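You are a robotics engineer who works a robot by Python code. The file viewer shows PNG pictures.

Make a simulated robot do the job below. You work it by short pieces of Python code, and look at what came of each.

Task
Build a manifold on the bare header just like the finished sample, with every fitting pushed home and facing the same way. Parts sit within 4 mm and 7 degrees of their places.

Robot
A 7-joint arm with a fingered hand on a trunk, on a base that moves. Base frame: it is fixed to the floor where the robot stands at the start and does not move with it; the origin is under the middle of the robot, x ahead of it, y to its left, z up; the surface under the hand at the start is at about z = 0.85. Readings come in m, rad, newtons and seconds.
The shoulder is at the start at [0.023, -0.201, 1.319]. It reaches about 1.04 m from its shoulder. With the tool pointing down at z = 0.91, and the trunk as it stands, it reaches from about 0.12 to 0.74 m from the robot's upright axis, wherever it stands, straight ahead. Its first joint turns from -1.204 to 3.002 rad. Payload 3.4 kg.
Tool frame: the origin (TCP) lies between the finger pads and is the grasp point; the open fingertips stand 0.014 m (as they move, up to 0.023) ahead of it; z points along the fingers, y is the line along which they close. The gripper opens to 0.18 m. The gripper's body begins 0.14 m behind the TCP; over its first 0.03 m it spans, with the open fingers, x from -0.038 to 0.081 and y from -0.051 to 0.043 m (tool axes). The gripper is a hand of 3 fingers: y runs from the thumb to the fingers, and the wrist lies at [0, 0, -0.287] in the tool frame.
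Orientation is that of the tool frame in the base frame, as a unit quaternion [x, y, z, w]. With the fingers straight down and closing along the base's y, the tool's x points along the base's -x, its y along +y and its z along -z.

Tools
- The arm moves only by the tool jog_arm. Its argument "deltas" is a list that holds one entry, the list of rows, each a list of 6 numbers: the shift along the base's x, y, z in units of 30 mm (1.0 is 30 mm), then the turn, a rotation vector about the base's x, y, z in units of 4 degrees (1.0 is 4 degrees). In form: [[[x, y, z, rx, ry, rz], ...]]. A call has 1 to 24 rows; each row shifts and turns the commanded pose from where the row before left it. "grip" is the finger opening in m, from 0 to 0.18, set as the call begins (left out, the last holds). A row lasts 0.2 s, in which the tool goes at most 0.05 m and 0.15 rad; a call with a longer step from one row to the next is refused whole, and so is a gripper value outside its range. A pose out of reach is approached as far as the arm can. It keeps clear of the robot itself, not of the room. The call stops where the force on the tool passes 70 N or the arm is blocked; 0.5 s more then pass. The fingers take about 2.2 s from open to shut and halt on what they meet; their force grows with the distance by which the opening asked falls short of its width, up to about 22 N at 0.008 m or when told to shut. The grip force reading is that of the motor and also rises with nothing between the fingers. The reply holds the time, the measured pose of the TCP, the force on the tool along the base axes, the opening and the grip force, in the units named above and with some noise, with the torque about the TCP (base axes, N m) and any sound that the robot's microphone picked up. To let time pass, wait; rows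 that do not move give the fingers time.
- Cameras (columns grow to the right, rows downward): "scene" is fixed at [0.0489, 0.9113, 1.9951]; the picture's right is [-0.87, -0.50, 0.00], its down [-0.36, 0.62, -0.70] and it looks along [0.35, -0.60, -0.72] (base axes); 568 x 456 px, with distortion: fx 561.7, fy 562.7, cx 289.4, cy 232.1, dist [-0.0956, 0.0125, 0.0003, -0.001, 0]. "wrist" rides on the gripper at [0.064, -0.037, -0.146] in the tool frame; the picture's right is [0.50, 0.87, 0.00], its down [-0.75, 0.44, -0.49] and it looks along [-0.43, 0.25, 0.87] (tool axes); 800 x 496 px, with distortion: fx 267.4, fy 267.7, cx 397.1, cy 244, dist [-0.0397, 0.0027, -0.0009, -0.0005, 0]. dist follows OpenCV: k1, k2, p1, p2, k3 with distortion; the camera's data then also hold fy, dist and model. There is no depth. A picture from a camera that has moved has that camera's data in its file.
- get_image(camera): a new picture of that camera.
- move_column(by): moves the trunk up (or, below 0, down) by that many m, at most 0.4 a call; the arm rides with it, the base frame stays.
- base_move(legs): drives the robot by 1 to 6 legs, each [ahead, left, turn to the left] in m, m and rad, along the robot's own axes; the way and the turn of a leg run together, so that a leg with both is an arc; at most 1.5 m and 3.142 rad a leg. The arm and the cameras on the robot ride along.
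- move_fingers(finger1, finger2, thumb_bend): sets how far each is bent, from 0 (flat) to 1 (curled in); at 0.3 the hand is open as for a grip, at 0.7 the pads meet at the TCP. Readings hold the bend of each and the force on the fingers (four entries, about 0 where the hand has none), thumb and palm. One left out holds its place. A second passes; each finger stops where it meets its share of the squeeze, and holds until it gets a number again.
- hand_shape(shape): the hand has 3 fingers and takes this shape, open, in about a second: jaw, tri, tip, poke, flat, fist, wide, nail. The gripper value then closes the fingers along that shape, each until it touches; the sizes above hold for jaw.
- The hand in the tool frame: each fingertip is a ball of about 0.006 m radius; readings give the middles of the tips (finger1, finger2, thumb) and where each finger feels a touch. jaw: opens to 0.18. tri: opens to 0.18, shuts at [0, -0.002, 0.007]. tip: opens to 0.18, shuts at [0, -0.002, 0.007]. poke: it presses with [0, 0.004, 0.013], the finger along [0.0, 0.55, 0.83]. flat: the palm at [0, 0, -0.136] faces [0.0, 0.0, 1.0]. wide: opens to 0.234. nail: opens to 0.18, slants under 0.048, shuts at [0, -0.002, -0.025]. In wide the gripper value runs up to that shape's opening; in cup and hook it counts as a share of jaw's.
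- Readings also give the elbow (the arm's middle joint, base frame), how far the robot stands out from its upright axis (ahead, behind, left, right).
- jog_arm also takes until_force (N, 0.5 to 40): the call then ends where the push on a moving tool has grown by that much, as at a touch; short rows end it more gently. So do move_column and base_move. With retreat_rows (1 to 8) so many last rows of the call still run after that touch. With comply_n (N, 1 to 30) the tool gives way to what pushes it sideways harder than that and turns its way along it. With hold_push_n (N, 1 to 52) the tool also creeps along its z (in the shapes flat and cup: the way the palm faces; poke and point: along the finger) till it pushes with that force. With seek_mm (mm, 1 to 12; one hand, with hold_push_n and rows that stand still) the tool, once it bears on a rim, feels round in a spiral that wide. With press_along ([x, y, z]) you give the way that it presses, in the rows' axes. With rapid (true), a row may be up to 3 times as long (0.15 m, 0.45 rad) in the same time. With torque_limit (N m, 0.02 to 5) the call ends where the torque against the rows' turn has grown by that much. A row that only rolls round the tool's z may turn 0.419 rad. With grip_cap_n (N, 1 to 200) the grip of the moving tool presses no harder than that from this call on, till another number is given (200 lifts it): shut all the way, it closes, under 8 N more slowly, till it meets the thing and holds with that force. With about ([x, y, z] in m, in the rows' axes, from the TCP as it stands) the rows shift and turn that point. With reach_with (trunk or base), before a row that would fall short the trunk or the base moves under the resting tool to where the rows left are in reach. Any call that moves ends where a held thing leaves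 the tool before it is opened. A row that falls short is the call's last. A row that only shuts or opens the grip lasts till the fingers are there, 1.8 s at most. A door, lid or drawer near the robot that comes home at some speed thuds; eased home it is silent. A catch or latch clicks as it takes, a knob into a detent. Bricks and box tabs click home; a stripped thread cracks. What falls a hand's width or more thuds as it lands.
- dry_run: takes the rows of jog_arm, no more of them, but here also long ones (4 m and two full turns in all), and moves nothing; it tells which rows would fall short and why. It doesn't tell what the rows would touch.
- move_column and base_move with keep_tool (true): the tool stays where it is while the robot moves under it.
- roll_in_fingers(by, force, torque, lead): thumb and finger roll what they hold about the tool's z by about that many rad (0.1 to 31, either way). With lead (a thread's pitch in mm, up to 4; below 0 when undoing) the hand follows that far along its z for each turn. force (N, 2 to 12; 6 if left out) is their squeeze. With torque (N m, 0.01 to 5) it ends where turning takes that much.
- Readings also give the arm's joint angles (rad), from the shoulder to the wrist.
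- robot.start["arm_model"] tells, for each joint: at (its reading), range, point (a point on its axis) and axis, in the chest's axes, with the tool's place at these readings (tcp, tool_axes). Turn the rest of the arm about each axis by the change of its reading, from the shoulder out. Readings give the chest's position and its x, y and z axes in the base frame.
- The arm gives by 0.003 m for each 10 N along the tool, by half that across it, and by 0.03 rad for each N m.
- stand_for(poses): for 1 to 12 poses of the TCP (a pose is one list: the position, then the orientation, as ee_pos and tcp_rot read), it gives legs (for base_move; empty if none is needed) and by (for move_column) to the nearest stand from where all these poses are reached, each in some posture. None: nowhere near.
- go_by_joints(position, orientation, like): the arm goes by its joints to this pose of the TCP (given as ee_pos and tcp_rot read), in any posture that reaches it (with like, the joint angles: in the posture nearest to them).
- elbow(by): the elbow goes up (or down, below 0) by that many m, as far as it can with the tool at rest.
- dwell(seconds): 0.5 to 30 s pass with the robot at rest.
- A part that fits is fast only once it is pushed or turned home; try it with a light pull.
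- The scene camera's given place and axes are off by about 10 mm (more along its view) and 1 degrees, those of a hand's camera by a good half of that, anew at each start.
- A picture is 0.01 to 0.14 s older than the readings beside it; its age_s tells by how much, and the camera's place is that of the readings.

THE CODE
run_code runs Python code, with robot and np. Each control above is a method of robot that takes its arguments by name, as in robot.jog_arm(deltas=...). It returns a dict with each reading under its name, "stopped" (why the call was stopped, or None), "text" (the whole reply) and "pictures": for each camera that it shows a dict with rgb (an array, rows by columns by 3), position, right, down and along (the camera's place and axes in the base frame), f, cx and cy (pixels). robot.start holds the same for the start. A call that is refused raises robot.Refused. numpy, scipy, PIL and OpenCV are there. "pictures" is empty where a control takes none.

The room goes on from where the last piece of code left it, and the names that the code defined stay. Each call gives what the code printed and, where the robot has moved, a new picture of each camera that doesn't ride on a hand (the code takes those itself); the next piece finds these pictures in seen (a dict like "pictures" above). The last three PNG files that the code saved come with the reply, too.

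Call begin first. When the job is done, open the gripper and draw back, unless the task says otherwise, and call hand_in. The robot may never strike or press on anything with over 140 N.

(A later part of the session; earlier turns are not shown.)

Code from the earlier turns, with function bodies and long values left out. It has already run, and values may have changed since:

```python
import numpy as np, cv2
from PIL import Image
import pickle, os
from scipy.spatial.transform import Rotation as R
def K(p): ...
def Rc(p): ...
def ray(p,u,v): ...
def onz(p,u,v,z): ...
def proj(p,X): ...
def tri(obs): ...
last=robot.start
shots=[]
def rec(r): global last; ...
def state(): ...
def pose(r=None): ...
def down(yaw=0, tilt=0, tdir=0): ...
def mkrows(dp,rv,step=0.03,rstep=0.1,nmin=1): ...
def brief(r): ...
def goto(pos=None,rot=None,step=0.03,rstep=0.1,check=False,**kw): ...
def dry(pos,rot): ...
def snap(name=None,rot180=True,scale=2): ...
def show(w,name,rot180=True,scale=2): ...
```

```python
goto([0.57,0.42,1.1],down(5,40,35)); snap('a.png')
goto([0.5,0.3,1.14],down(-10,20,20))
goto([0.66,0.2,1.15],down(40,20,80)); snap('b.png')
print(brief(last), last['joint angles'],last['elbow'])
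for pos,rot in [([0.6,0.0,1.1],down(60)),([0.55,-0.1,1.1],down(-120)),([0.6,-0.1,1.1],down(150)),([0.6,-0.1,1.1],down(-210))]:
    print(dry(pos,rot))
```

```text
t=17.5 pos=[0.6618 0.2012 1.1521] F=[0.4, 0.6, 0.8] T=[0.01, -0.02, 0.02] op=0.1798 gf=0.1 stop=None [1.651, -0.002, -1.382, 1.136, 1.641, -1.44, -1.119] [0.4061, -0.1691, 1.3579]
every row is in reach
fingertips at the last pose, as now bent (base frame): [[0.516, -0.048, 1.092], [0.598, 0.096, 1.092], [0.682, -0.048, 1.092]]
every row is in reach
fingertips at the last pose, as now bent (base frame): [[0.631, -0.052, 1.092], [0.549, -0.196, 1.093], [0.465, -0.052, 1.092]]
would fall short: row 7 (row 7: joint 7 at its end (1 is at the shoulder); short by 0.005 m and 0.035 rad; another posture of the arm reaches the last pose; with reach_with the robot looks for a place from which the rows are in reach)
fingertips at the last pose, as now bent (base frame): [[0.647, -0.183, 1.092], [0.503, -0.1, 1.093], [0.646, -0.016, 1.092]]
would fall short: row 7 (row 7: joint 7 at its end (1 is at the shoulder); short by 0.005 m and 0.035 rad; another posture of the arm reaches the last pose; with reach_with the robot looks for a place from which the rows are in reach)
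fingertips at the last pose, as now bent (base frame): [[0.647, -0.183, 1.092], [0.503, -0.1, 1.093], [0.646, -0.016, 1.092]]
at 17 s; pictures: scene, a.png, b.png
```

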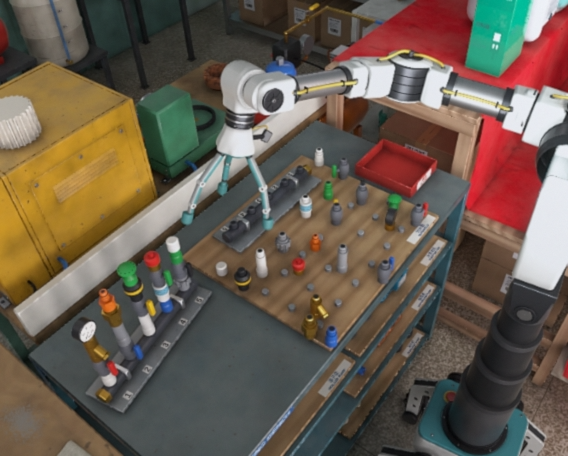

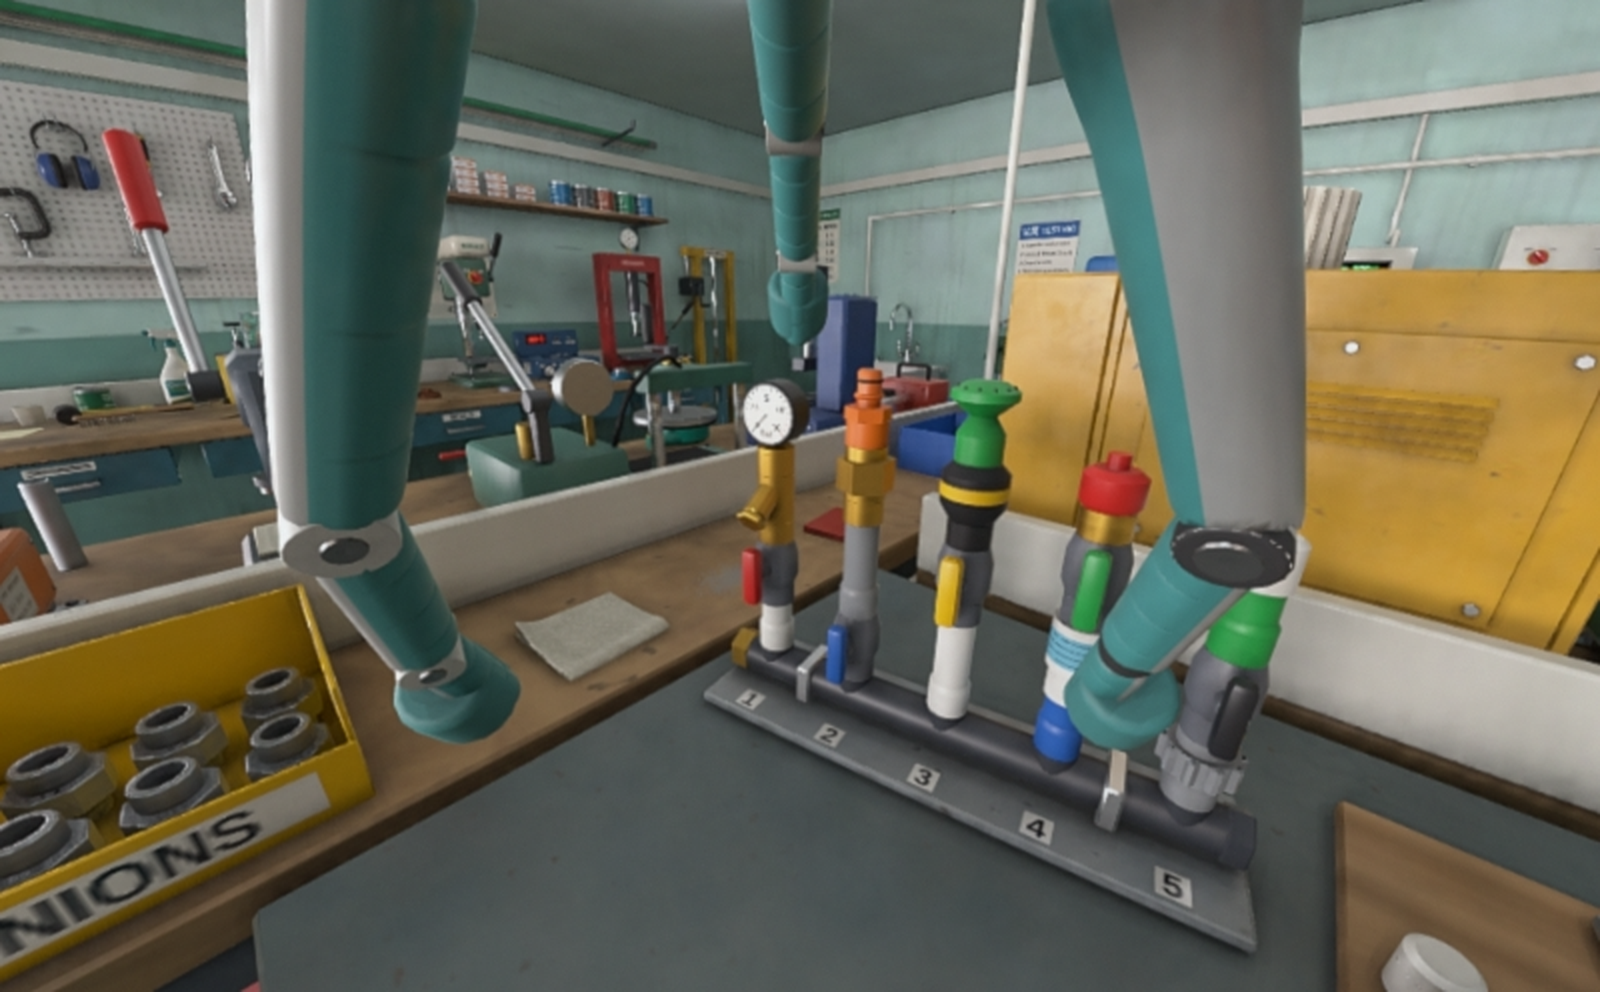

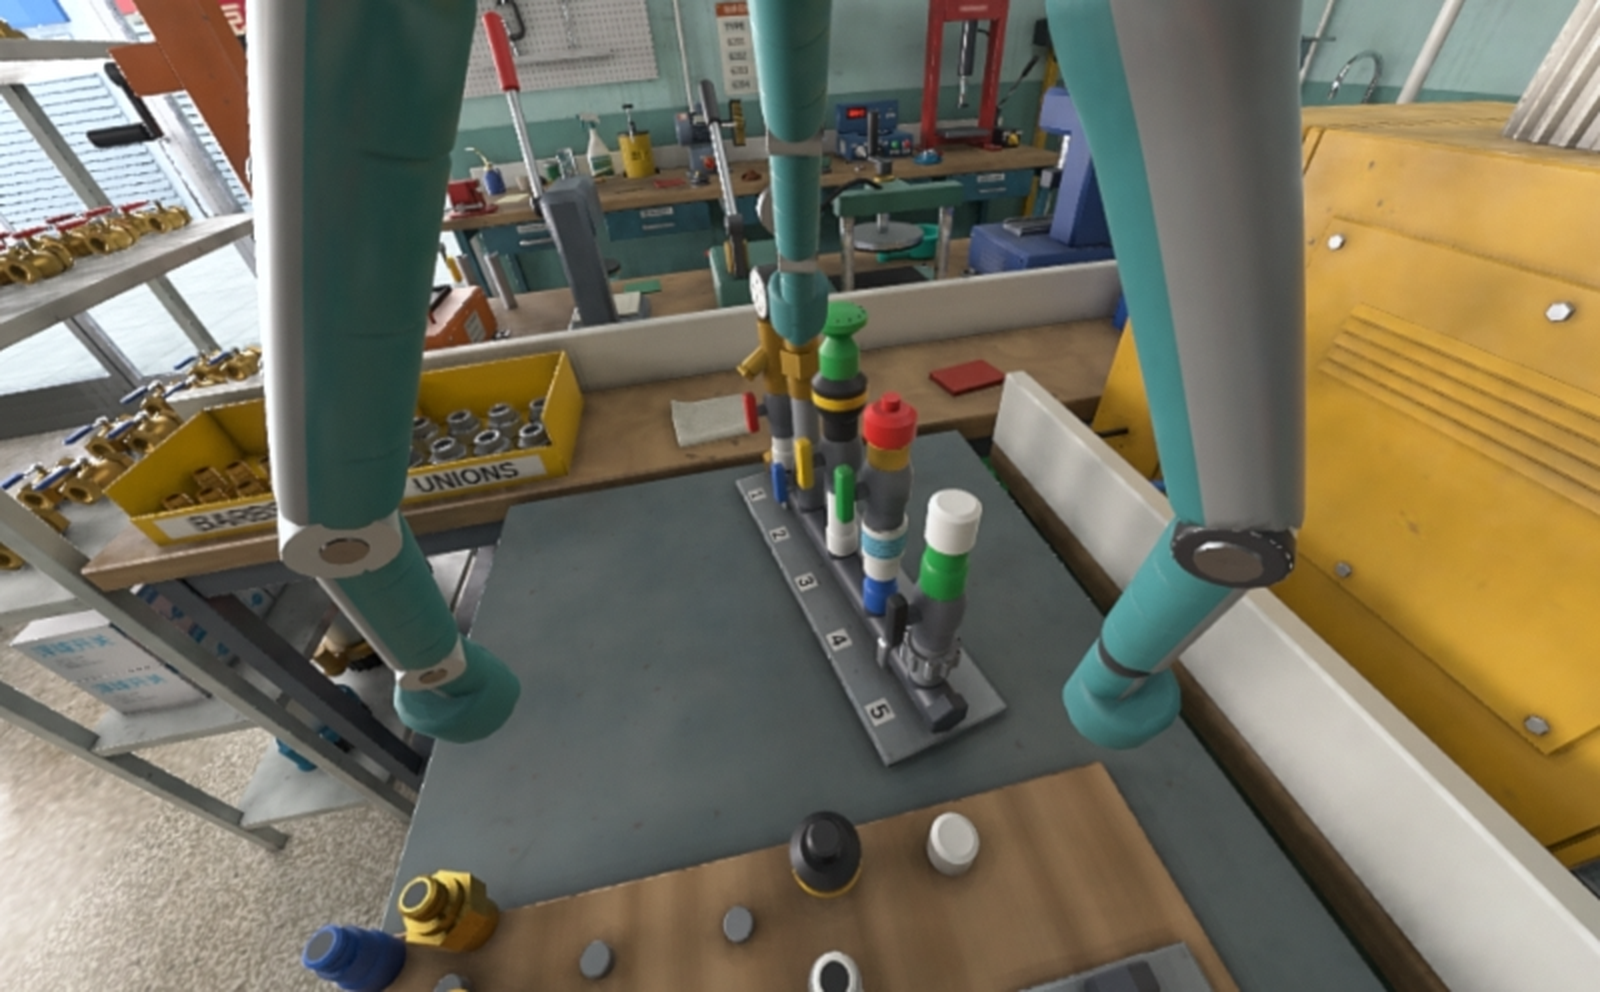

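```python
goto([0.6,0.0,1.13],down(60)); snap()
goto([0.6,-0.15,1.06],down(60)); snap('a.png')
goto([0.62,-0.1,1.08],down(120)); snap()
goto([0.45,-0.15,1.08],down(30)); snap()
goto([0.42,-0.15,1.06],down(-30)); snap()
goto([0.62,-0.15,1.06],down(-30)); snap('b.png')
goto([0.55,0.05,1.06],down(-75)); snap()
goto([0.55,0.0,1.08],down(-120)); snap('c.png')
print(brief(last), last['joint angles'],last['elbow'])
```

```text
t=41.9 pos=[0.5488 0.0007 1.0808] F=[0.5, -0.2, -0.6] T=[0.04, 0.03, 0.0] op=0.1798 gf=0.1 stop=None [1.66, 0.421, -1.525, 1.81, 1.658, -1.63, 1.918] [0.3861, -0.3287, 1.347]
at 42 s; pictures: scene, a.png, b.png, c.png
```

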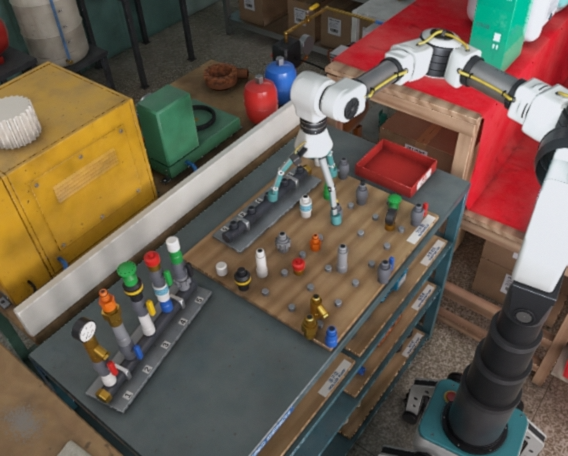

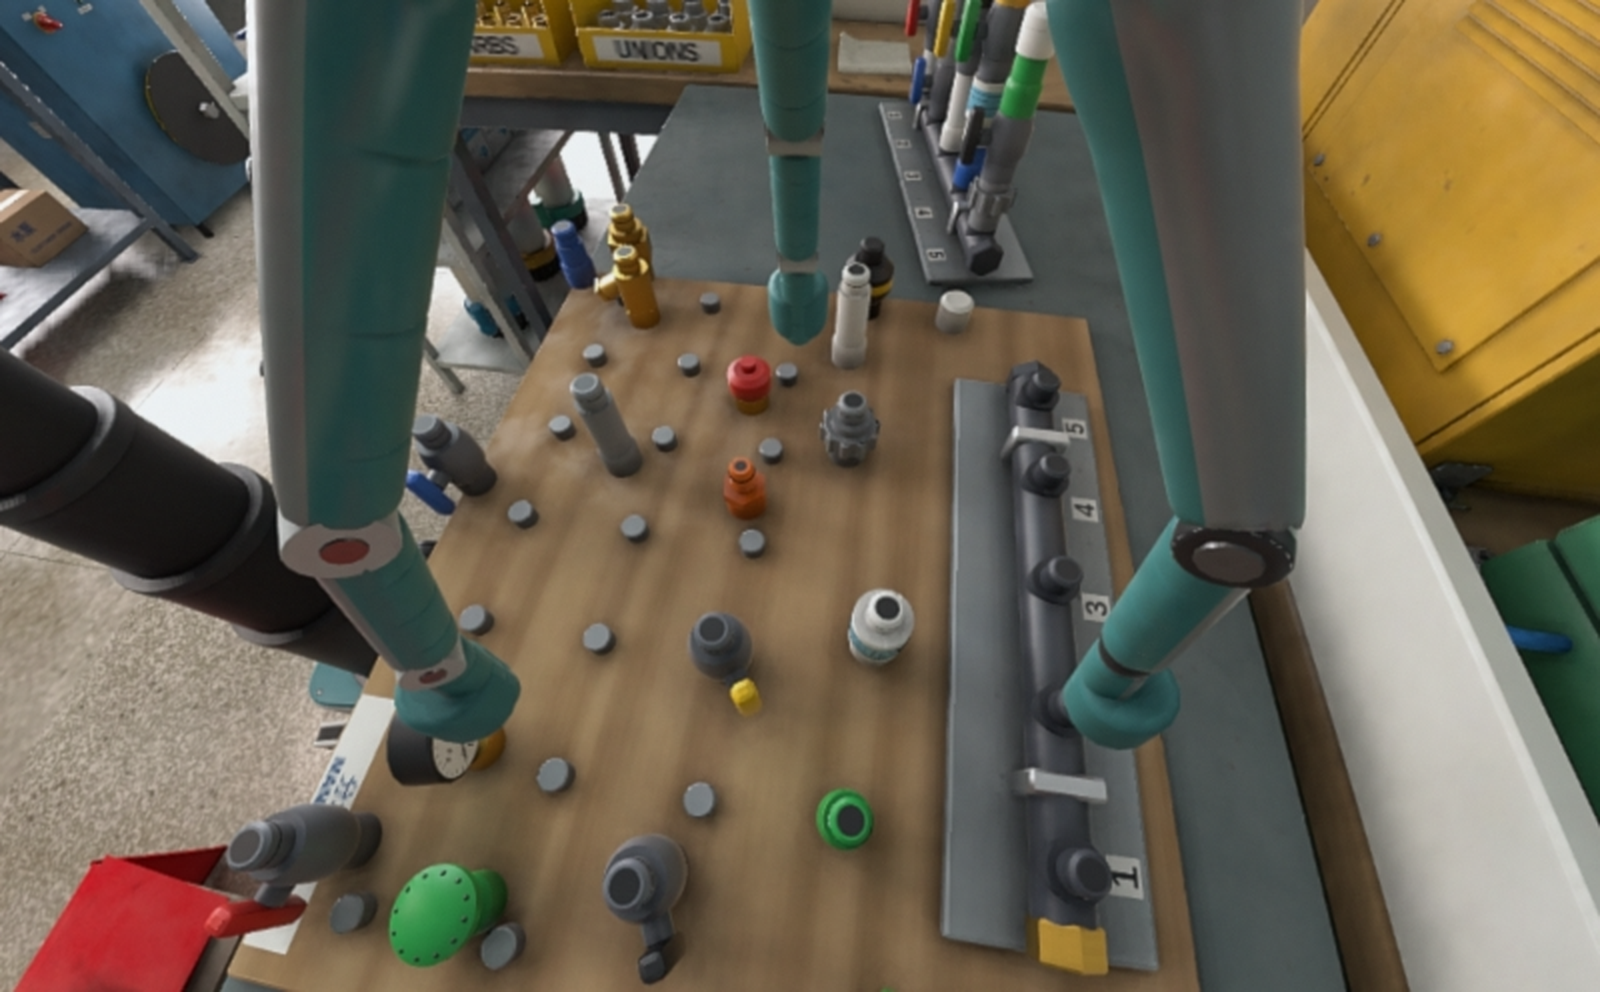

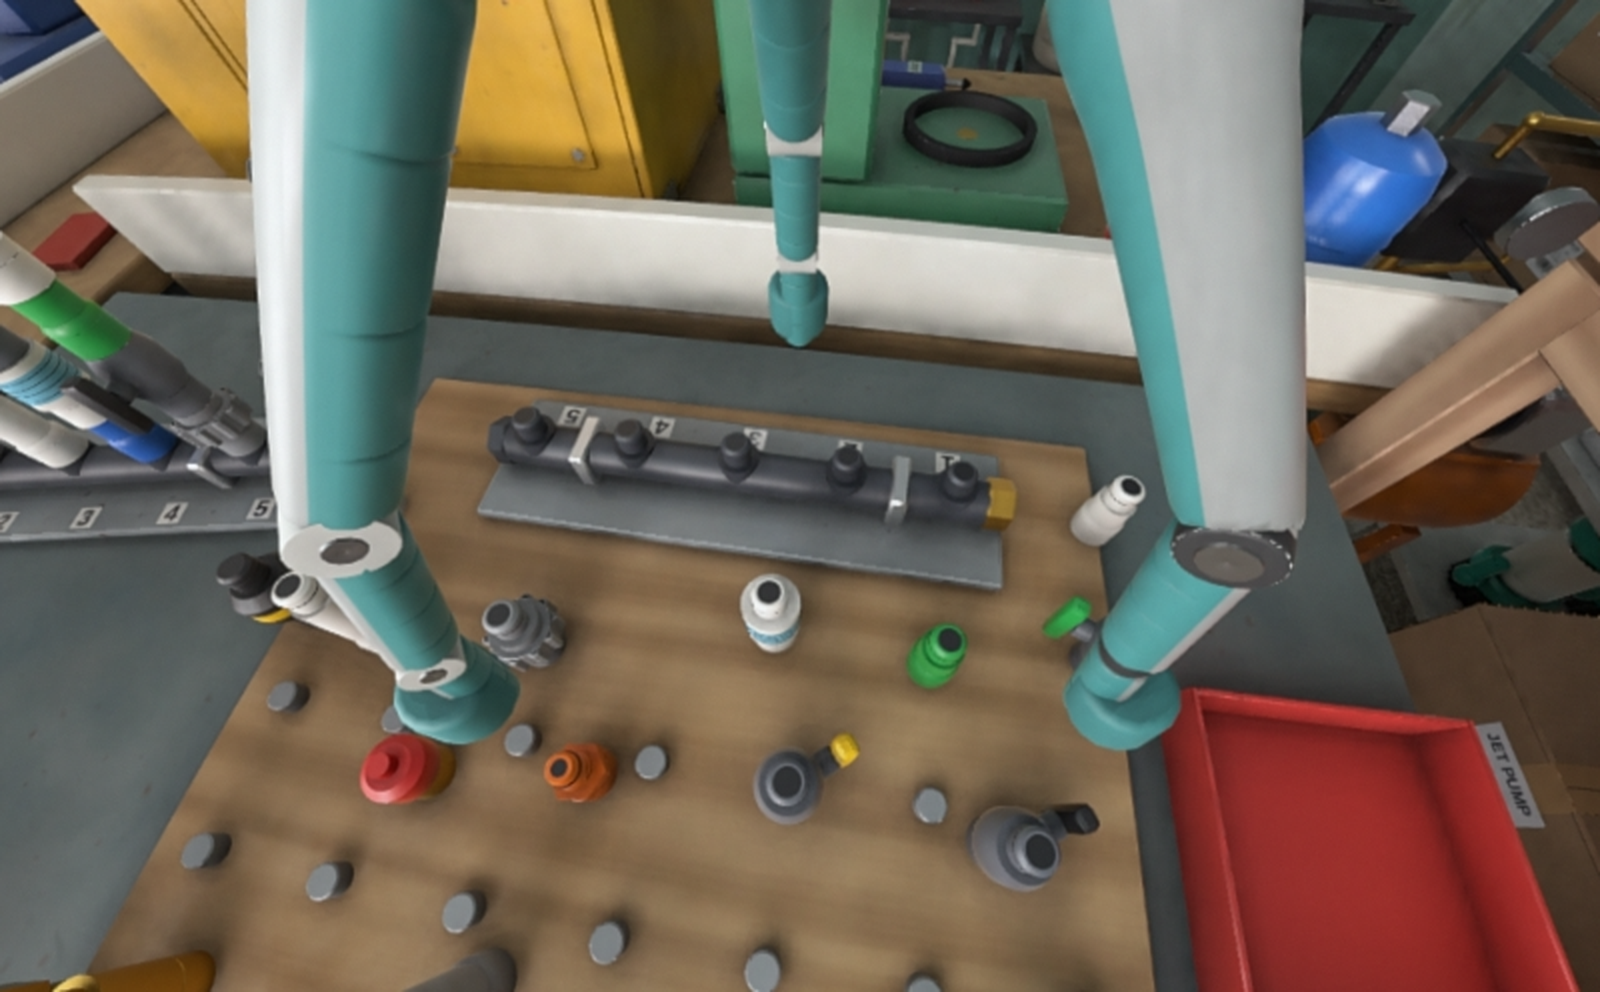

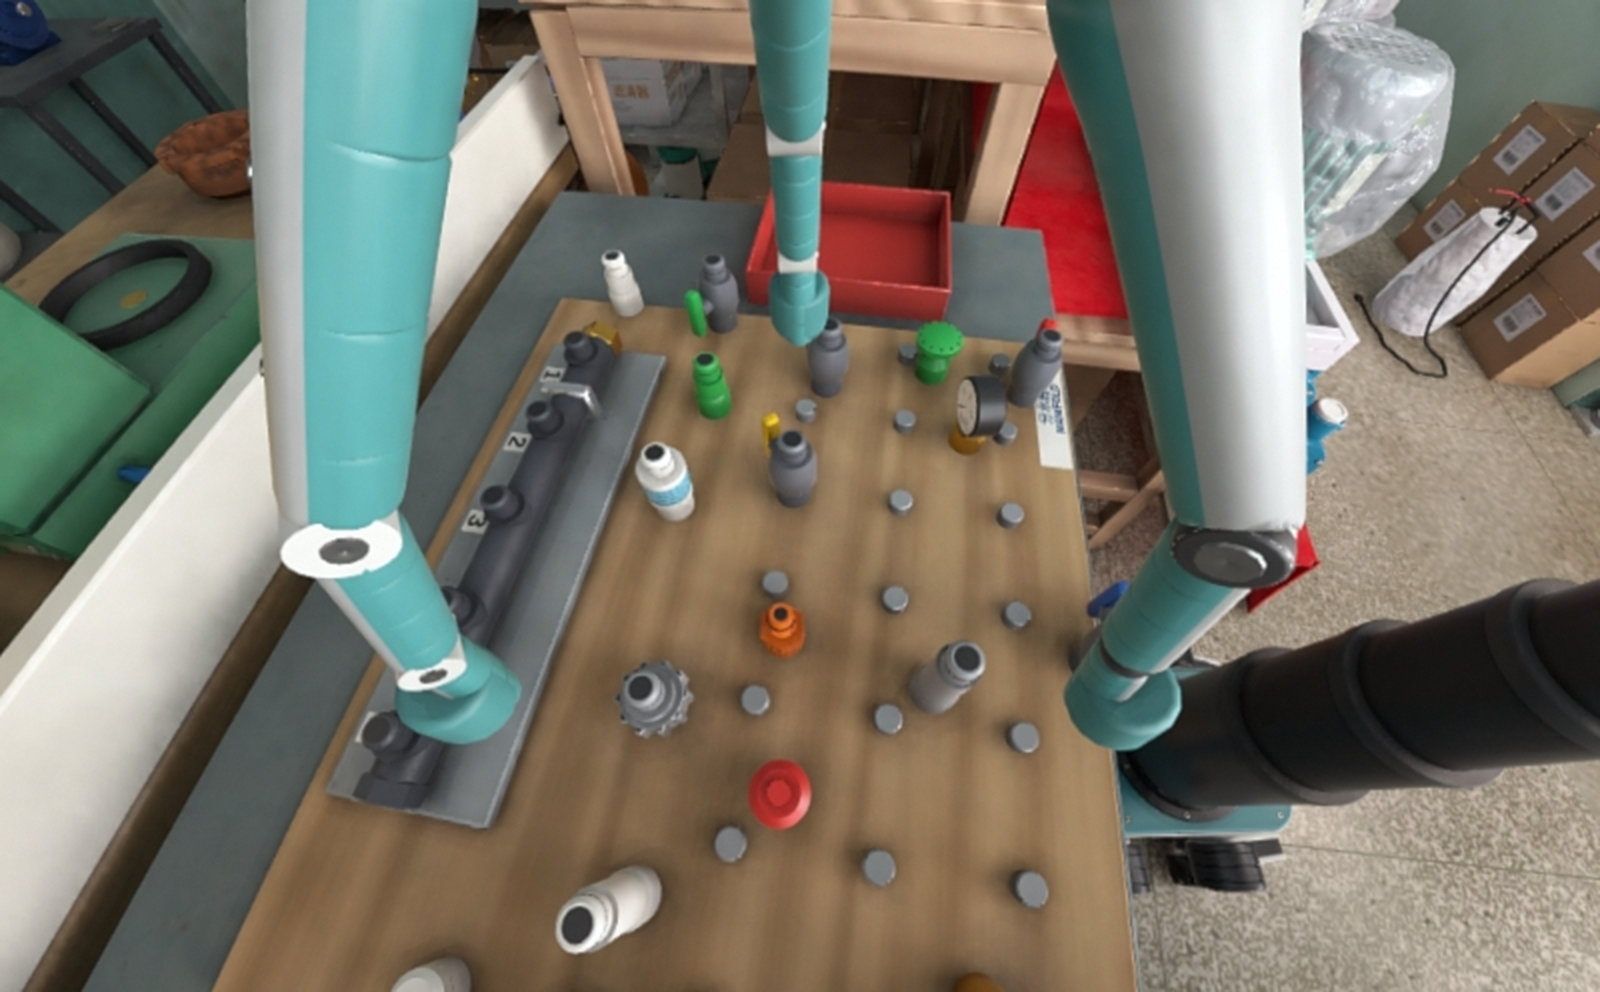

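```python
from scipy.optimize import least_squares
from scipy.sparse import lil_matrix
pickle.dump(shots,open('shots.pkl','wb'))
# finger mask (in raw image coords), from polygons in the rotated 2x picture
def fmask():
    m=np.zeros((992,1600),np.uint8)
    for poly in ([(235,0),(490,0),(420,520),(480,630),(535,680),(500,755),(420,755),(380,700),(310,600),(265,560)],
                 [(738,0),(842,0),(840,330),(800,360),(755,330)],
                 [(1035,0),(1315,0),(1318,560),(1260,610),(1190,690),(1185,745),(1110,765),(1050,720),(1080,640),(1150,520)]):
        cv2.fillPoly(m,[np.array(poly,np.int32)],255)
    return 255-m[::-1,::-1].copy()
FM=fmask()
sift=cv2.SIFT_create(nfeatures=4000,contrastThreshold=0.02)
def feats(w):
    g=cv2.cvtColor(w['rgb'],cv2.COLOR_RGB2GRAY); g=cv2.resize(g,None,fx=2,fy=2,interpolation=cv2.INTER_CUBIC)
    k,d=sift.detectAndCompute(g,FM)
    d=np.sqrt(d/d.sum(1,keepdims=True))
    uv=(np.array([x.pt for x in k])-0.25+0.5)/2-0.5
    xy=cv2.undistortPointsIter(uv[:,None],K(w),np.array(w['dist']),None,None,(cv2.TERM_CRITERIA_COUNT,50,0))[:,0]
    return uv,xy,d
F=[feats(w) for w in shots]
bf=cv2.BFMatcher()
pairs=[]
for i in range(len(shots)):
  for j in range(i+1,len(shots)):
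    m=bf.knnMatch(F[i][2],F[j][2],k=2)
    g=np.array([(a.queryIdx,a.trainIdx) for a,b in m if a.distance<0.75*b.distance])
    if len(g)<5: continue
    a=np.c_[F[i][1][g[:,0]],np.ones(len(g))]@Rc(shots[i]).T; b=np.c_[F[j][1][g[:,1]],np.ones(len(g))]@Rc(shots[j]).T
    a/=np.linalg.norm(a,axis=1)[:,None]; b/=np.linalg.norm(b,axis=1)[:,None]
    t=shots[j]['position']-shots[i]['position']
    n=np.cross(t,a); n/=np.linalg.norm(n,axis=1)[:,None]
    e=np.abs((n*b).sum(1))
    ok=e<0.06
    if ok.sum()>=5: pairs.append((i,j,g[ok]))
print([(i,j,len(g)) for i,j,g in pairs])
def campose(w,x,dx=None):
    Rm=Rc(w); return w['position']+Rm@x[3:6], Rm@R.from_rotvec(x[:3]).as_matrix()
def res(x):
    out=[]
    P=[campose(w,x) for w in shots[:len(F)]]
    for i,j,g in pairs:
        a=np.c_[F[i][1][g[:,0]],np.ones(len(g))]@P[i][1].T; b=np.c_[F[j][1][g[:,1]],np.ones(len(g))]@P[j][1].T
        a/=np.linalg.norm(a,axis=1)[:,None]; b/=np.linalg.norm(b,axis=1)[:,None]
        t=P[j][0]-P[i][0]; t/=np.linalg.norm(t)
        na=np.cross(t,a); nb=np.cross(t,b)
        out.append((na*b).sum(1)/np.sqrt((na**2).sum(1)+(nb**2).sum(1))*267)
    return np.concatenate(out)
x=np.zeros(6)
for fs in (3,1,0.5):
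    sol=least_squares(res,x,loss='cauchy',f_scale=fs,x_scale=0.01); x=sol.x
    r=res(x); print(np.degrees(x[:3]),x[3:]*1000,np.median(np.abs(r)),len(r),(np.abs(r)<1).sum())
print(np.median(np.abs(res(np.zeros(6)))))
XC=x.copy()
```

```text
[(0, 1, 131), (0, 2, 81), (0, 3, 27), (0, 4, 24), (0, 5, 13), (0, 6, 31), (0, 7, 90), (0, 8, 40), (0, 9, 12), (0, 10, 135), (0, 11, 84), (0, 12, 96), (0, 13, 53), (0, 14, 20), (1, 2, 623), (1, 3, 32), (1, 4, 12), (1, 5, 26), (1, 7, 24), (1, 8, 18), (1, 9, 7), (1, 10, 78), (1, 11, 814), (1, 12, 81), (1, 13, 79), (1, 14, 20), (2, 3, 146), (2, 4, 46), (2, 5, 56), (2, 6, 26), (2, 7, 12), (2, 8, 8), (2, 10, 45), (2, 11, 606), (2, 12, 53), (2, 13, 98), (2, 14, 14), (3, 4, 349), (3, 5, 217), (3, 6, 17), (3, 7, 12), (3, 8, 8), (3, 11, 18), (3, 12, 10), (3, 13, 32), (4, 5, 232), (4, 6, 8), (4, 7, 10), (4, 11, 14), (4, 12, 7), (4, 13, 21), (5, 6, 23), (5, 7, 7), (5, 8, 5), (5, 9, 6), (5, 10, 5), (5, 11, 8), (5, 13, 14), (6, 7, 110), (6, 8, 16), (6, 9, 34), (6, 10, 48), (6, 12, 13), (6, 13, 9), (7, 8, 682), (7, 9, 77), (7, 10, 46), (7, 11, 8), (7, 12, 47), (7, 13, 16), (7, 14, 9), (8, 9, 70), (8, 10, 52), (8, 11, 8), (8, 12, 57), (8, 14, 6), (9, 10, 18), (9, 12, 20), (9, 13, 7), (9, 14, 10), (10, 11, 93), (10, 12, 40), (10, 13, 17), (10, 14, 10), (11, 12, 62), (11, 13, 16), (11, 14, 12), (12, 13, 24), (12, 14, 13), (13, 14, 117)]
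[-0.3648  0.1064 -0.4688] [-3.6303 -1.1252 -1.7986] 0.2326537606412225 6551 5562
[-0.3948  0.0907 -0.4672] [-3.4535 -1.4765 -1.3889] 0.22624221468472414 6551 5553
[-0.4075  0.0728 -0.4467] [-3.325  -1.6321 -1.1761] 0.2163111183457392 6551 5544
0.4003040060301358
at 42 s; pictures: none, as the robot has not moved
```

```python
def cal(w,x=None):
    x=XC if x is None else x
    o,M=campose(w,x); p=dict(w); p['position']=o; p['right'],p['down'],p['along']=M.T; return p
def U(i,a,b): return (cal(shots[i]),799-(a-0.5)/2,495-(b-0.5)/2)
picks={
'wlong':[(1,589,416),(2,902,417),(8,856,270),(14,577,925),(12,288,588)],
'union':[(1,722,443),(2,1019,445),(8,853,401),(14,641,690),(12,498,616)],
'filter':[(1,906,425),(8,887,607),(14,656,453),(12,769,593)],
'gcoup':[(1,1026,457),(8,851,820),(14,706,360),(12,951,637)],
'wshort':[(2,1388,376),(14,613,257),(12,1131,487)],
'vgreen':[(2,1437,451),(14,714,261)],
'vyellow':[(1,932,526),(8,712,628),(14,792,439),(12,787,779)],
'vblack':[(1,1096,562),(2,1414,558),(8,623,886),(12,1042,855),(14,833,325)],
'orange':[(1,776,531),(2,1092,532),(8,741,466),(14,781,614),(12,557,768)],
'vent':[(1,654,533),(2,969,533),(8,749,362),(14,778,792),(12,378,764)],
'glong':[(1,708,643),(8,586,381),(14,967,659)],
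'vblue':[(1,727,854),(2,1173,851),(8,427,424)],
'vred':[(1,1158,857),(2,1552,830),(8,243,852),(14,1052,335)],
'bcoup':[(1,351,783),(2,758,796),(8,564,227)],
'hex':[(2,751,692),(8,621,210),(6,418,893)],
'strainer':[(1,369,686),(2,847,668),(8,625,252)],
'reg':[(1,529,415),(2,823,415),(8,872,243),(6,823,834),(12,234,568)],
'cap':[(1,587,379),(2,835,379),(8,957,301),(6,955,836)],
'sprk':[(2,1470,699),(8,432,914),(14,939,335)],
'h5':[(1,710,326),(2,961,326),(8,1046,379),(12,527,416),(14,379,731)],
'h4':[(2,1041,335),(8,1054,464),(12,629,429)],
'h3':[(1,864,343),(2,1118,345),(8,1064,571),(12,735,442),(14,495,497)],
'h2':[(1,944,352),(12,847,456),(14,539,409)],
'h1':[(1,1027,362),(8,1089,875),(12,964,472),(14,577,342)],
}
P={}
for k,v in picks.items():
    X,e=tri([U(*a) for a in v]); P[k]=X; print(k,X,np.abs(e).max())
pg=[(551,512),(637,522),(728,534),(822,546),(1014,571),(512,603),(606,617),(807,646),(912,660),(1019,675),(569,732),(677,750),(790,768),(906,786),(1026,803)]
print(tri([U(1,807,646),U(8,633,526),U(14,895,598),U(12,606,943)]))
print(tri([U(1,668,398),U(8,955,380),U(14,489,826),U(12,479,513)]))
print(tri([U(1,611,312),U(8,1088,320),U(12,435,379)]))
```

```text
wlong [0.6401 0.1195 0.9493] 1.1
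union [0.636  0.0181 0.9196] 1.2
filter [ 0.6475 -0.1334  0.9307] 0.9
gcoup [ 0.6265 -0.2329  0.917 ] 1.5
wshort [ 0.7256 -0.3647  0.9145] 1.2
vgreen [ 0.6282 -0.3439  0.9254] 0.2
vyellow [ 0.5557 -0.1453  0.9302] 1.7
vblack [ 0.5266 -0.2584  0.9299] 1.3
orange [ 0.5606 -0.0289  0.9087] 1.7
vent [0.56   0.0673 0.9065] 2.0
glong [0.4626 0.007  0.9497] 1.0
vblue [ 0.3509 -0.0109  0.928 ] 1.0
vred [ 0.35   -0.2522  0.9275] 1.7
bcoup [0.3813 0.2245 0.9163] 1.2
hex [0.4386 0.2297 0.9292] 0.8
strainer [0.4438 0.1821 0.9433] 28.2
reg [0.6583 0.1817 0.9293] 2.8
cap [0.7389 0.1658 0.8848] 1.7
sprk [ 0.4319 -0.2754  0.9029] 1.0
h5 [0.7791 0.0429 0.9165] 1.1
h4 [ 0.7671 -0.0314  0.9178] 0.9
h3 [ 0.7571 -0.1056  0.916 ] 1.4
h2 [ 0.7449 -0.1802  0.9185] 1.2
h1 [ 0.7355 -0.2559  0.9149] 1.3
(array([ 0.4825, -0.0542,  0.8699]), [array([0.8, 0.1]), array([0. , 0.2]), array([0.1, 0.2]), array([-1.1, -0.4])])
(array([0.7298, 0.0872, 0.8676]), [array([0.8, 0.2]), array([ 0.2, -0.5]), array([0.1, 0.9]), array([-0.1, -0.1])])
(array([0.8707, 0.1761, 0.8576]), [array([0.7, 0.9]), array([ 1.3, -0.5]), array([-1.1,  0.2])])
at 42 s; pictures: none, as the robot has not moved
```

```python
P['strainer']=tri([U(2,847,668),U(8,625,252)])[0]; print(P['strainer'])
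def rect(p,c,half=0.02,res=0.00025,e1=(0,-1,0),e2=(-1,0,0),interp=cv2.INTER_CUBIC,half2=None):
    n=int(round(half/res)); m=int(round((half2 or half)/res))
    a,b=np.meshgrid(np.arange(-n,n+1)*res,np.arange(-m,m+1)*res)
    X=np.array(c)+a[...,None]*np.array(e1)+b[...,None]*np.array(e2)
    uv=projf(p,X.reshape(-1,3)).reshape(2*m+1,2*n+1,2).astype(np.float32)
    return cv2.remap(p['rgb'],uv[...,0],uv[...,1],interp)
def projf(p,X):
    c=(np.atleast_2d(X)-p['position'])@Rc(p)
    z=np.maximum(c[:,2],1e-3)
    x=c[:,0]/z;y=c[:,1]/z;r2=x*x+y*y;k1,k2,p1,p2,k3=p['dist']
    s=1+k1*r2+k2*r2*r2
    return np.c_[p['f']*(x*s+2*p1*x*y+p2*(r2+2*x*x))+p['cx'],p['fy']*(y*s+p1*(r2+2*y*y)+2*p2*x*y)+p['cy']]
def vis(p,X,mg=8):
    c=(X-p['position'])@Rc(p)
    if c[2]<0.05: return False
    u,v=projf(p,X)[0]
    return mg<u<800-mg and mg<v<496-mg and FM[int(v*2),int(u*2)]>0
def mosaic(rows,name):
    h=max(i.shape[0] for r in rows for i in r); w=max(i.shape[1] for r in rows for i in r)
    M=np.zeros((h*len(rows),w*max(map(len,rows)),3),np.uint8)
    for a,r in enumerate(rows):
        for b,i in enumerate(r): M[a*h:a*h+i.shape[0],b*w:b*w+i.shape[1]]=i
    Image.fromarray(M).save(name)
P['peg']=np.array([0.4825,-0.0542,0.8699])
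idx=[0,1,2,7,8,9,10,11,12,13,14]
mosaic([[rect(cal(shots[i]),P[k],0.018) for i in idx] for k in ['peg','wlong','filter','vyellow','h3','h5','reg','vent']],'m.png')
```

```text
[0.4532 0.1687 0.9297]
at 42 s; pictures: m.png
```

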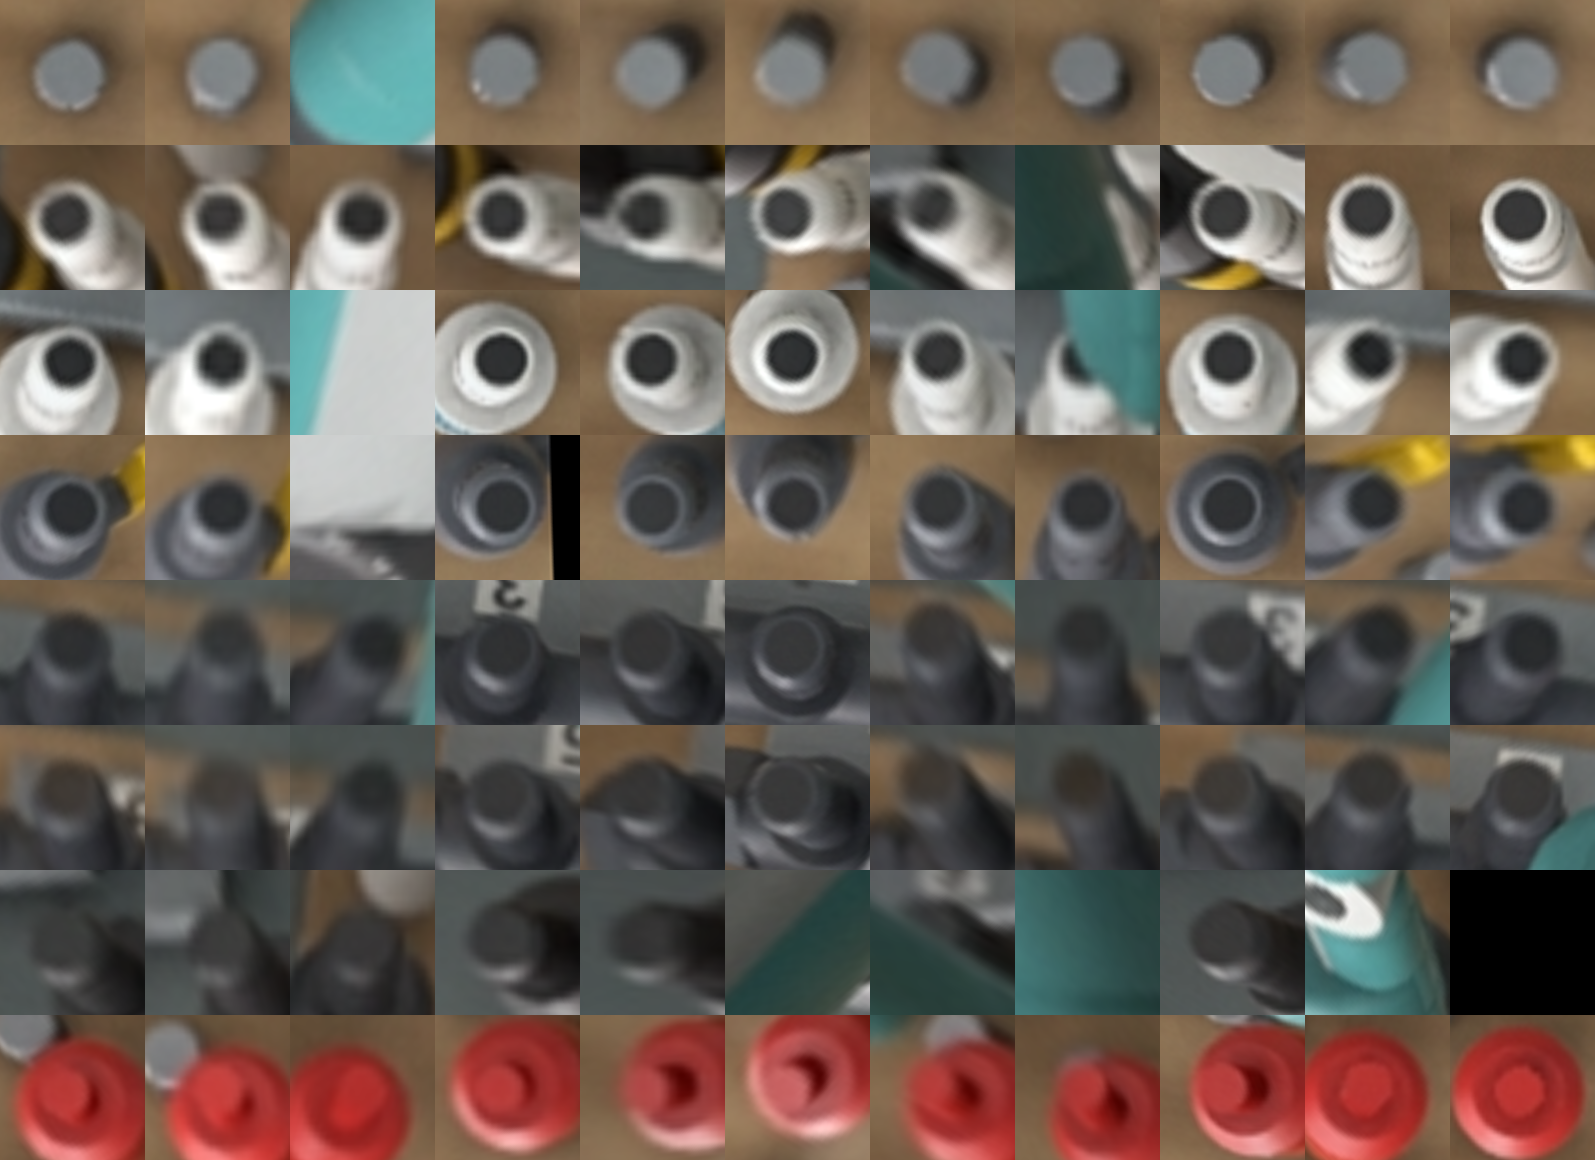

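```python
from scipy import ndimage as ndi
def finddisc(p,c,r=0.0063,search=0.004,sign=1,res=0.00025):
    half=r+search+0.003
    im=rect(p,c,half,res).astype(float).mean(2)
    im=np.log(im+15)
    n=im.shape[0]//2
    gy=ndi.gaussian_filter(im,1.5,order=(1,0)); gx=ndi.gaussian_filter(im,1.5,order=(0,1))
    s=int(search/res); th=np.linspace(0,2*np.pi,48,endpoint=False)
    a,b=np.meshgrid(np.arange(-s,s+1),np.arange(-s,s+1))
    xs=n+a[...,None]+r/res*np.cos(th); ys=n+b[...,None]+r/res*np.sin(th)
    g=sign*(ndi.map_coordinates(gx,[ys,xs],order=1)*np.cos(th)+ndi.map_coordinates(gy,[ys,xs],order=1)*np.sin(th))
    sc=np.sign(g)*np.sqrt(np.abs(g)); sc=sc.mean(2)
    i,j=np.unravel_index(sc.argmax(),sc.shape)
    cx,cy=n+a[i,j],n+b[i,j]
    # edge refinement
    for it in range(2):
        rr=r/res+np.arange(-6,6.01,0.25)
        xs=cx+rr[None]*np.cos(th)[:,None]; ys=cy+rr[None]*np.sin(th)[:,None]
        gg=sign*(ndi.map_coordinates(gx,[ys,xs],order=1)*np.cos(th)[:,None]+ndi.map_coordinates(gy,[ys,xs],order=1)*np.sin(th)[:,None])
        k=gg.argmax(1); re=rr[k]; ok=(k>0)&(k<len(rr)-1)
        if ok.sum()<20: return None
        A=np.c_[np.cos(th),np.sin(th),np.ones(48)][ok]
        so=least_squares(lambda z:A@z-re[ok],[0,0,r/res],loss='soft_l1',f_scale=0.5).x
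        cx+=so[0];cy+=so[1]
    rms=np.std(A@so-re[ok])*res
    X=np.array(c)+np.array([-(cy-n)*res,-(cx-n)*res,0])
    return X,so[2]*res,rms,ok.mean(),sc.max()
names=['wlong','union','filter','gcoup','wshort','vgreen','vyellow','vblack','glong','vblue','vred','bcoup','hex','strainer','orange']
def collect(names,ids):
    obs=[]
    for k in names:
        for i in ids:
            p=cal(shots[i])
            if not vis(p,P[k]): continue
            d=P[k]-p['position']
            if -d[2]/np.linalg.norm(d)<0.55: continue
            f=finddisc(p,P[k],r=0.0042 if k=='orange' else 0.0062)
            if f and f[3]>0.85 and f[2]<0.0005 and f[4]>0.08: obs.append((k,i,projf(p,f[0])[0],f[1]))
    return obs
obs=collect(names,range(len(shots)))
print(len(obs),np.median([o[3] for o in obs]))
def BA(obs,useF=True,sp=0.0004,sr=0.0008):
    ks=sorted(set(o[0] for o in obs)); ids=sorted(set(o[1] for o in obs))
    def f(z):
        x=z[:6]; pts=z[6:6+3*len(ks)].reshape(-1,3); dz=z[6+3*len(ks):].reshape(-1,6)
        C={i:cal(shots[i],x+dz[n]*np.r_[[sr]*3,[sp]*3]) for n,i in enumerate(ids)}
        r=[(projf(C[i],pts[ks.index(k)])[0]-uv)/0.2 for k,i,uv,_ in obs]
        return np.r_[np.concatenate(r),dz.ravel(),(pts-np.array([P[k] for k in ks])).ravel()/0.01]
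    z=np.r_[XC,np.array([P[k] for k in ks]).ravel(),np.zeros(6*len(ids))]
    s=least_squares(f,z,loss='soft_l1',x_scale=np.r_[np.full(6+3*len(ks),0.001),np.ones(6*len(ids))],max_nfev=30)
    cov=np.linalg.inv(s.jac.T@s.jac)
    print('rot',np.degrees(s.x[:3]),'t',s.x[3:6]*1000,'sd',np.degrees(np.sqrt(np.diag(cov))[:3]),np.sqrt(np.diag(cov))[3:6]*1000,'rms px',np.std(s.fun[:2*len(obs)])*0.2)
    print('pose noise',np.std(s.x[6+3*len(ks):].reshape(-1,6),axis=0))
    return s.x[:6],dict(zip(ks,s.x[6:6+3*len(ks)].reshape(-1,3)))
x,pts=BA(obs)
for k in pts: print(k,pts[k],sum(o[0]==k for o in obs))
```

```text
111 0.006181909913389205
rot [-0.3134  0.1209 -0.5368] t [-3.3435 -0.572  -1.5341] sd [0.0381 0.0468 0.0582] [0.3008 0.7671 1.0731] rms px 0.07661828946616478
pose noise [0.4536 0.7952 0.9467 1.4433 0.7075 1.4332]
bcoup [0.3812 0.2255 0.9183] 5
filter [ 0.6486 -0.1324  0.9312] 9
gcoup [ 0.6268 -0.2314  0.9183] 8
glong [0.4626 0.0073 0.9504] 9
hex [0.4374 0.2293 0.9313] 5
orange [ 0.561  -0.0284  0.9103] 12
strainer [0.4529 0.1688 0.9313] 5
union [0.6364 0.0184 0.9223] 12
vblack [ 0.5287 -0.2571  0.9314] 7
vblue [ 0.3515 -0.0107  0.9314] 5
vgreen [ 0.6295 -0.3375  0.9312] 5
vred [ 0.3535 -0.2489  0.9315] 7
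vyellow [ 0.5561 -0.1447  0.9314] 10
wlong [0.6404 0.1207 0.9503] 9
wshort [ 0.726  -0.3608  0.9185] 3
at 42 s; pictures: none, as the robot has not moved
```

```python
XC=x.copy(); P.update(pts)
SP={}
for k,v in {'c5front':[(4,1061,765),(5,1255,947),(6,888,764),(3,961,635),(8,928,281)],
 'c1front':[(4,586,660),(5,704,695),(6,737,481),(3,592,556)],
 'n5':[(4,1002,734),(5,1173,886),(6,878,711),(3,919,615)],
 'n3':[(4,800,693),(5,923,777),(6,805,582),(3,764,581)],
 'n1':[(4,634,658),(5,749,699),(6,756,494),(3,629,552)],
 'cap':[(4,1044,442),(6,955,502),(3,958,387)],
 'vent':[(4,930,391),(5,1120,456),(6,891,399),(3,864,340)],
 'sprk':[(4,823,341),(5,987,386),(6,843,312)],
 'orange':[(4,720,331),(5,870,371),(3,681,279)],
 'gaugeface':[(4,625,378),(5,767,413),(3,601,319),(6,759,294)],
 }.items():
    X,e=tri([U(*a) for a in v]); SP[k]=X; print(k,X,np.abs(e).max())
d=SP['n1']-SP['n5']; print(np.degrees(np.arctan2(d[1],d[0])),np.linalg.norm(d))
d=SP['c1front']-SP['c5front']; print(np.degrees(np.arctan2(d[1],d[0])),np.linalg.norm(d))
d=P['h1']-P['h5']; print(np.degrees(np.arctan2(d[1],d[0])),np.linalg.norm(d))
```

```text
c5front [0.7263 0.2335 0.8557] 0.8
c1front [0.7027 0.6115 0.8539] 1.4
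n5 [0.7365 0.2728 0.8592] 0.5
n3 [0.7274 0.423  0.8582] 0.7
n1 [0.7176 0.5734 0.8578] 0.5
cap [0.7768 0.2755 1.0632] 0.6
vent [0.7724 0.3502 1.091 ] 0.9
sprk [0.7711 0.4254 1.1208] 0.8
orange [0.7594 0.4982 1.1261] 1.0
gaugeface [0.7477 0.5745 1.0907] 0.8
93.60362343461915 0.3011896715199185
93.56973652889965 0.3787502161700961
-98.30683189865901 0.3020035958009712
at 42 s; pictures: none, as the robot has not moved
```

```python
from PIL import ImageDraw
a=np.radians(93.58); es=np.array([np.cos(a),np.sin(a),0]); ns=np.array([-np.sin(a),np.cos(a),0]) # ns: front of sample
c3=np.array([0.7676,0.4253,0.99])
def grid(im,c,res,half,half2,name,stepz=0.01):
    I=Image.fromarray(im); D=ImageDraw.Draw(I)
    for z in np.arange(np.ceil((c[2]-half2)/stepz)*stepz,c[2]+half2,stepz):
        y=(c[2]+half2-z)/res
        D.line([(0,y),(25,y)],fill=(255,255,0)); D.text((28,y-5),'%.3f'%z,fill=(255,255,0))
        for xx in range(80,I.width,40): D.line([(xx,y),(xx+2,y)],fill=(255,255,0))
    I.save(name)
for i,nm in [(4,'a.png'),(5,'b.png')]:
    grid(rect(cal(shots[i]),c3,0.2,0.00025,-es,(0,0,-1),half2=0.15),c3,0.00025,0.2,0.15,nm)
```

```text
at 42 s; pictures: a.png, b.png
```

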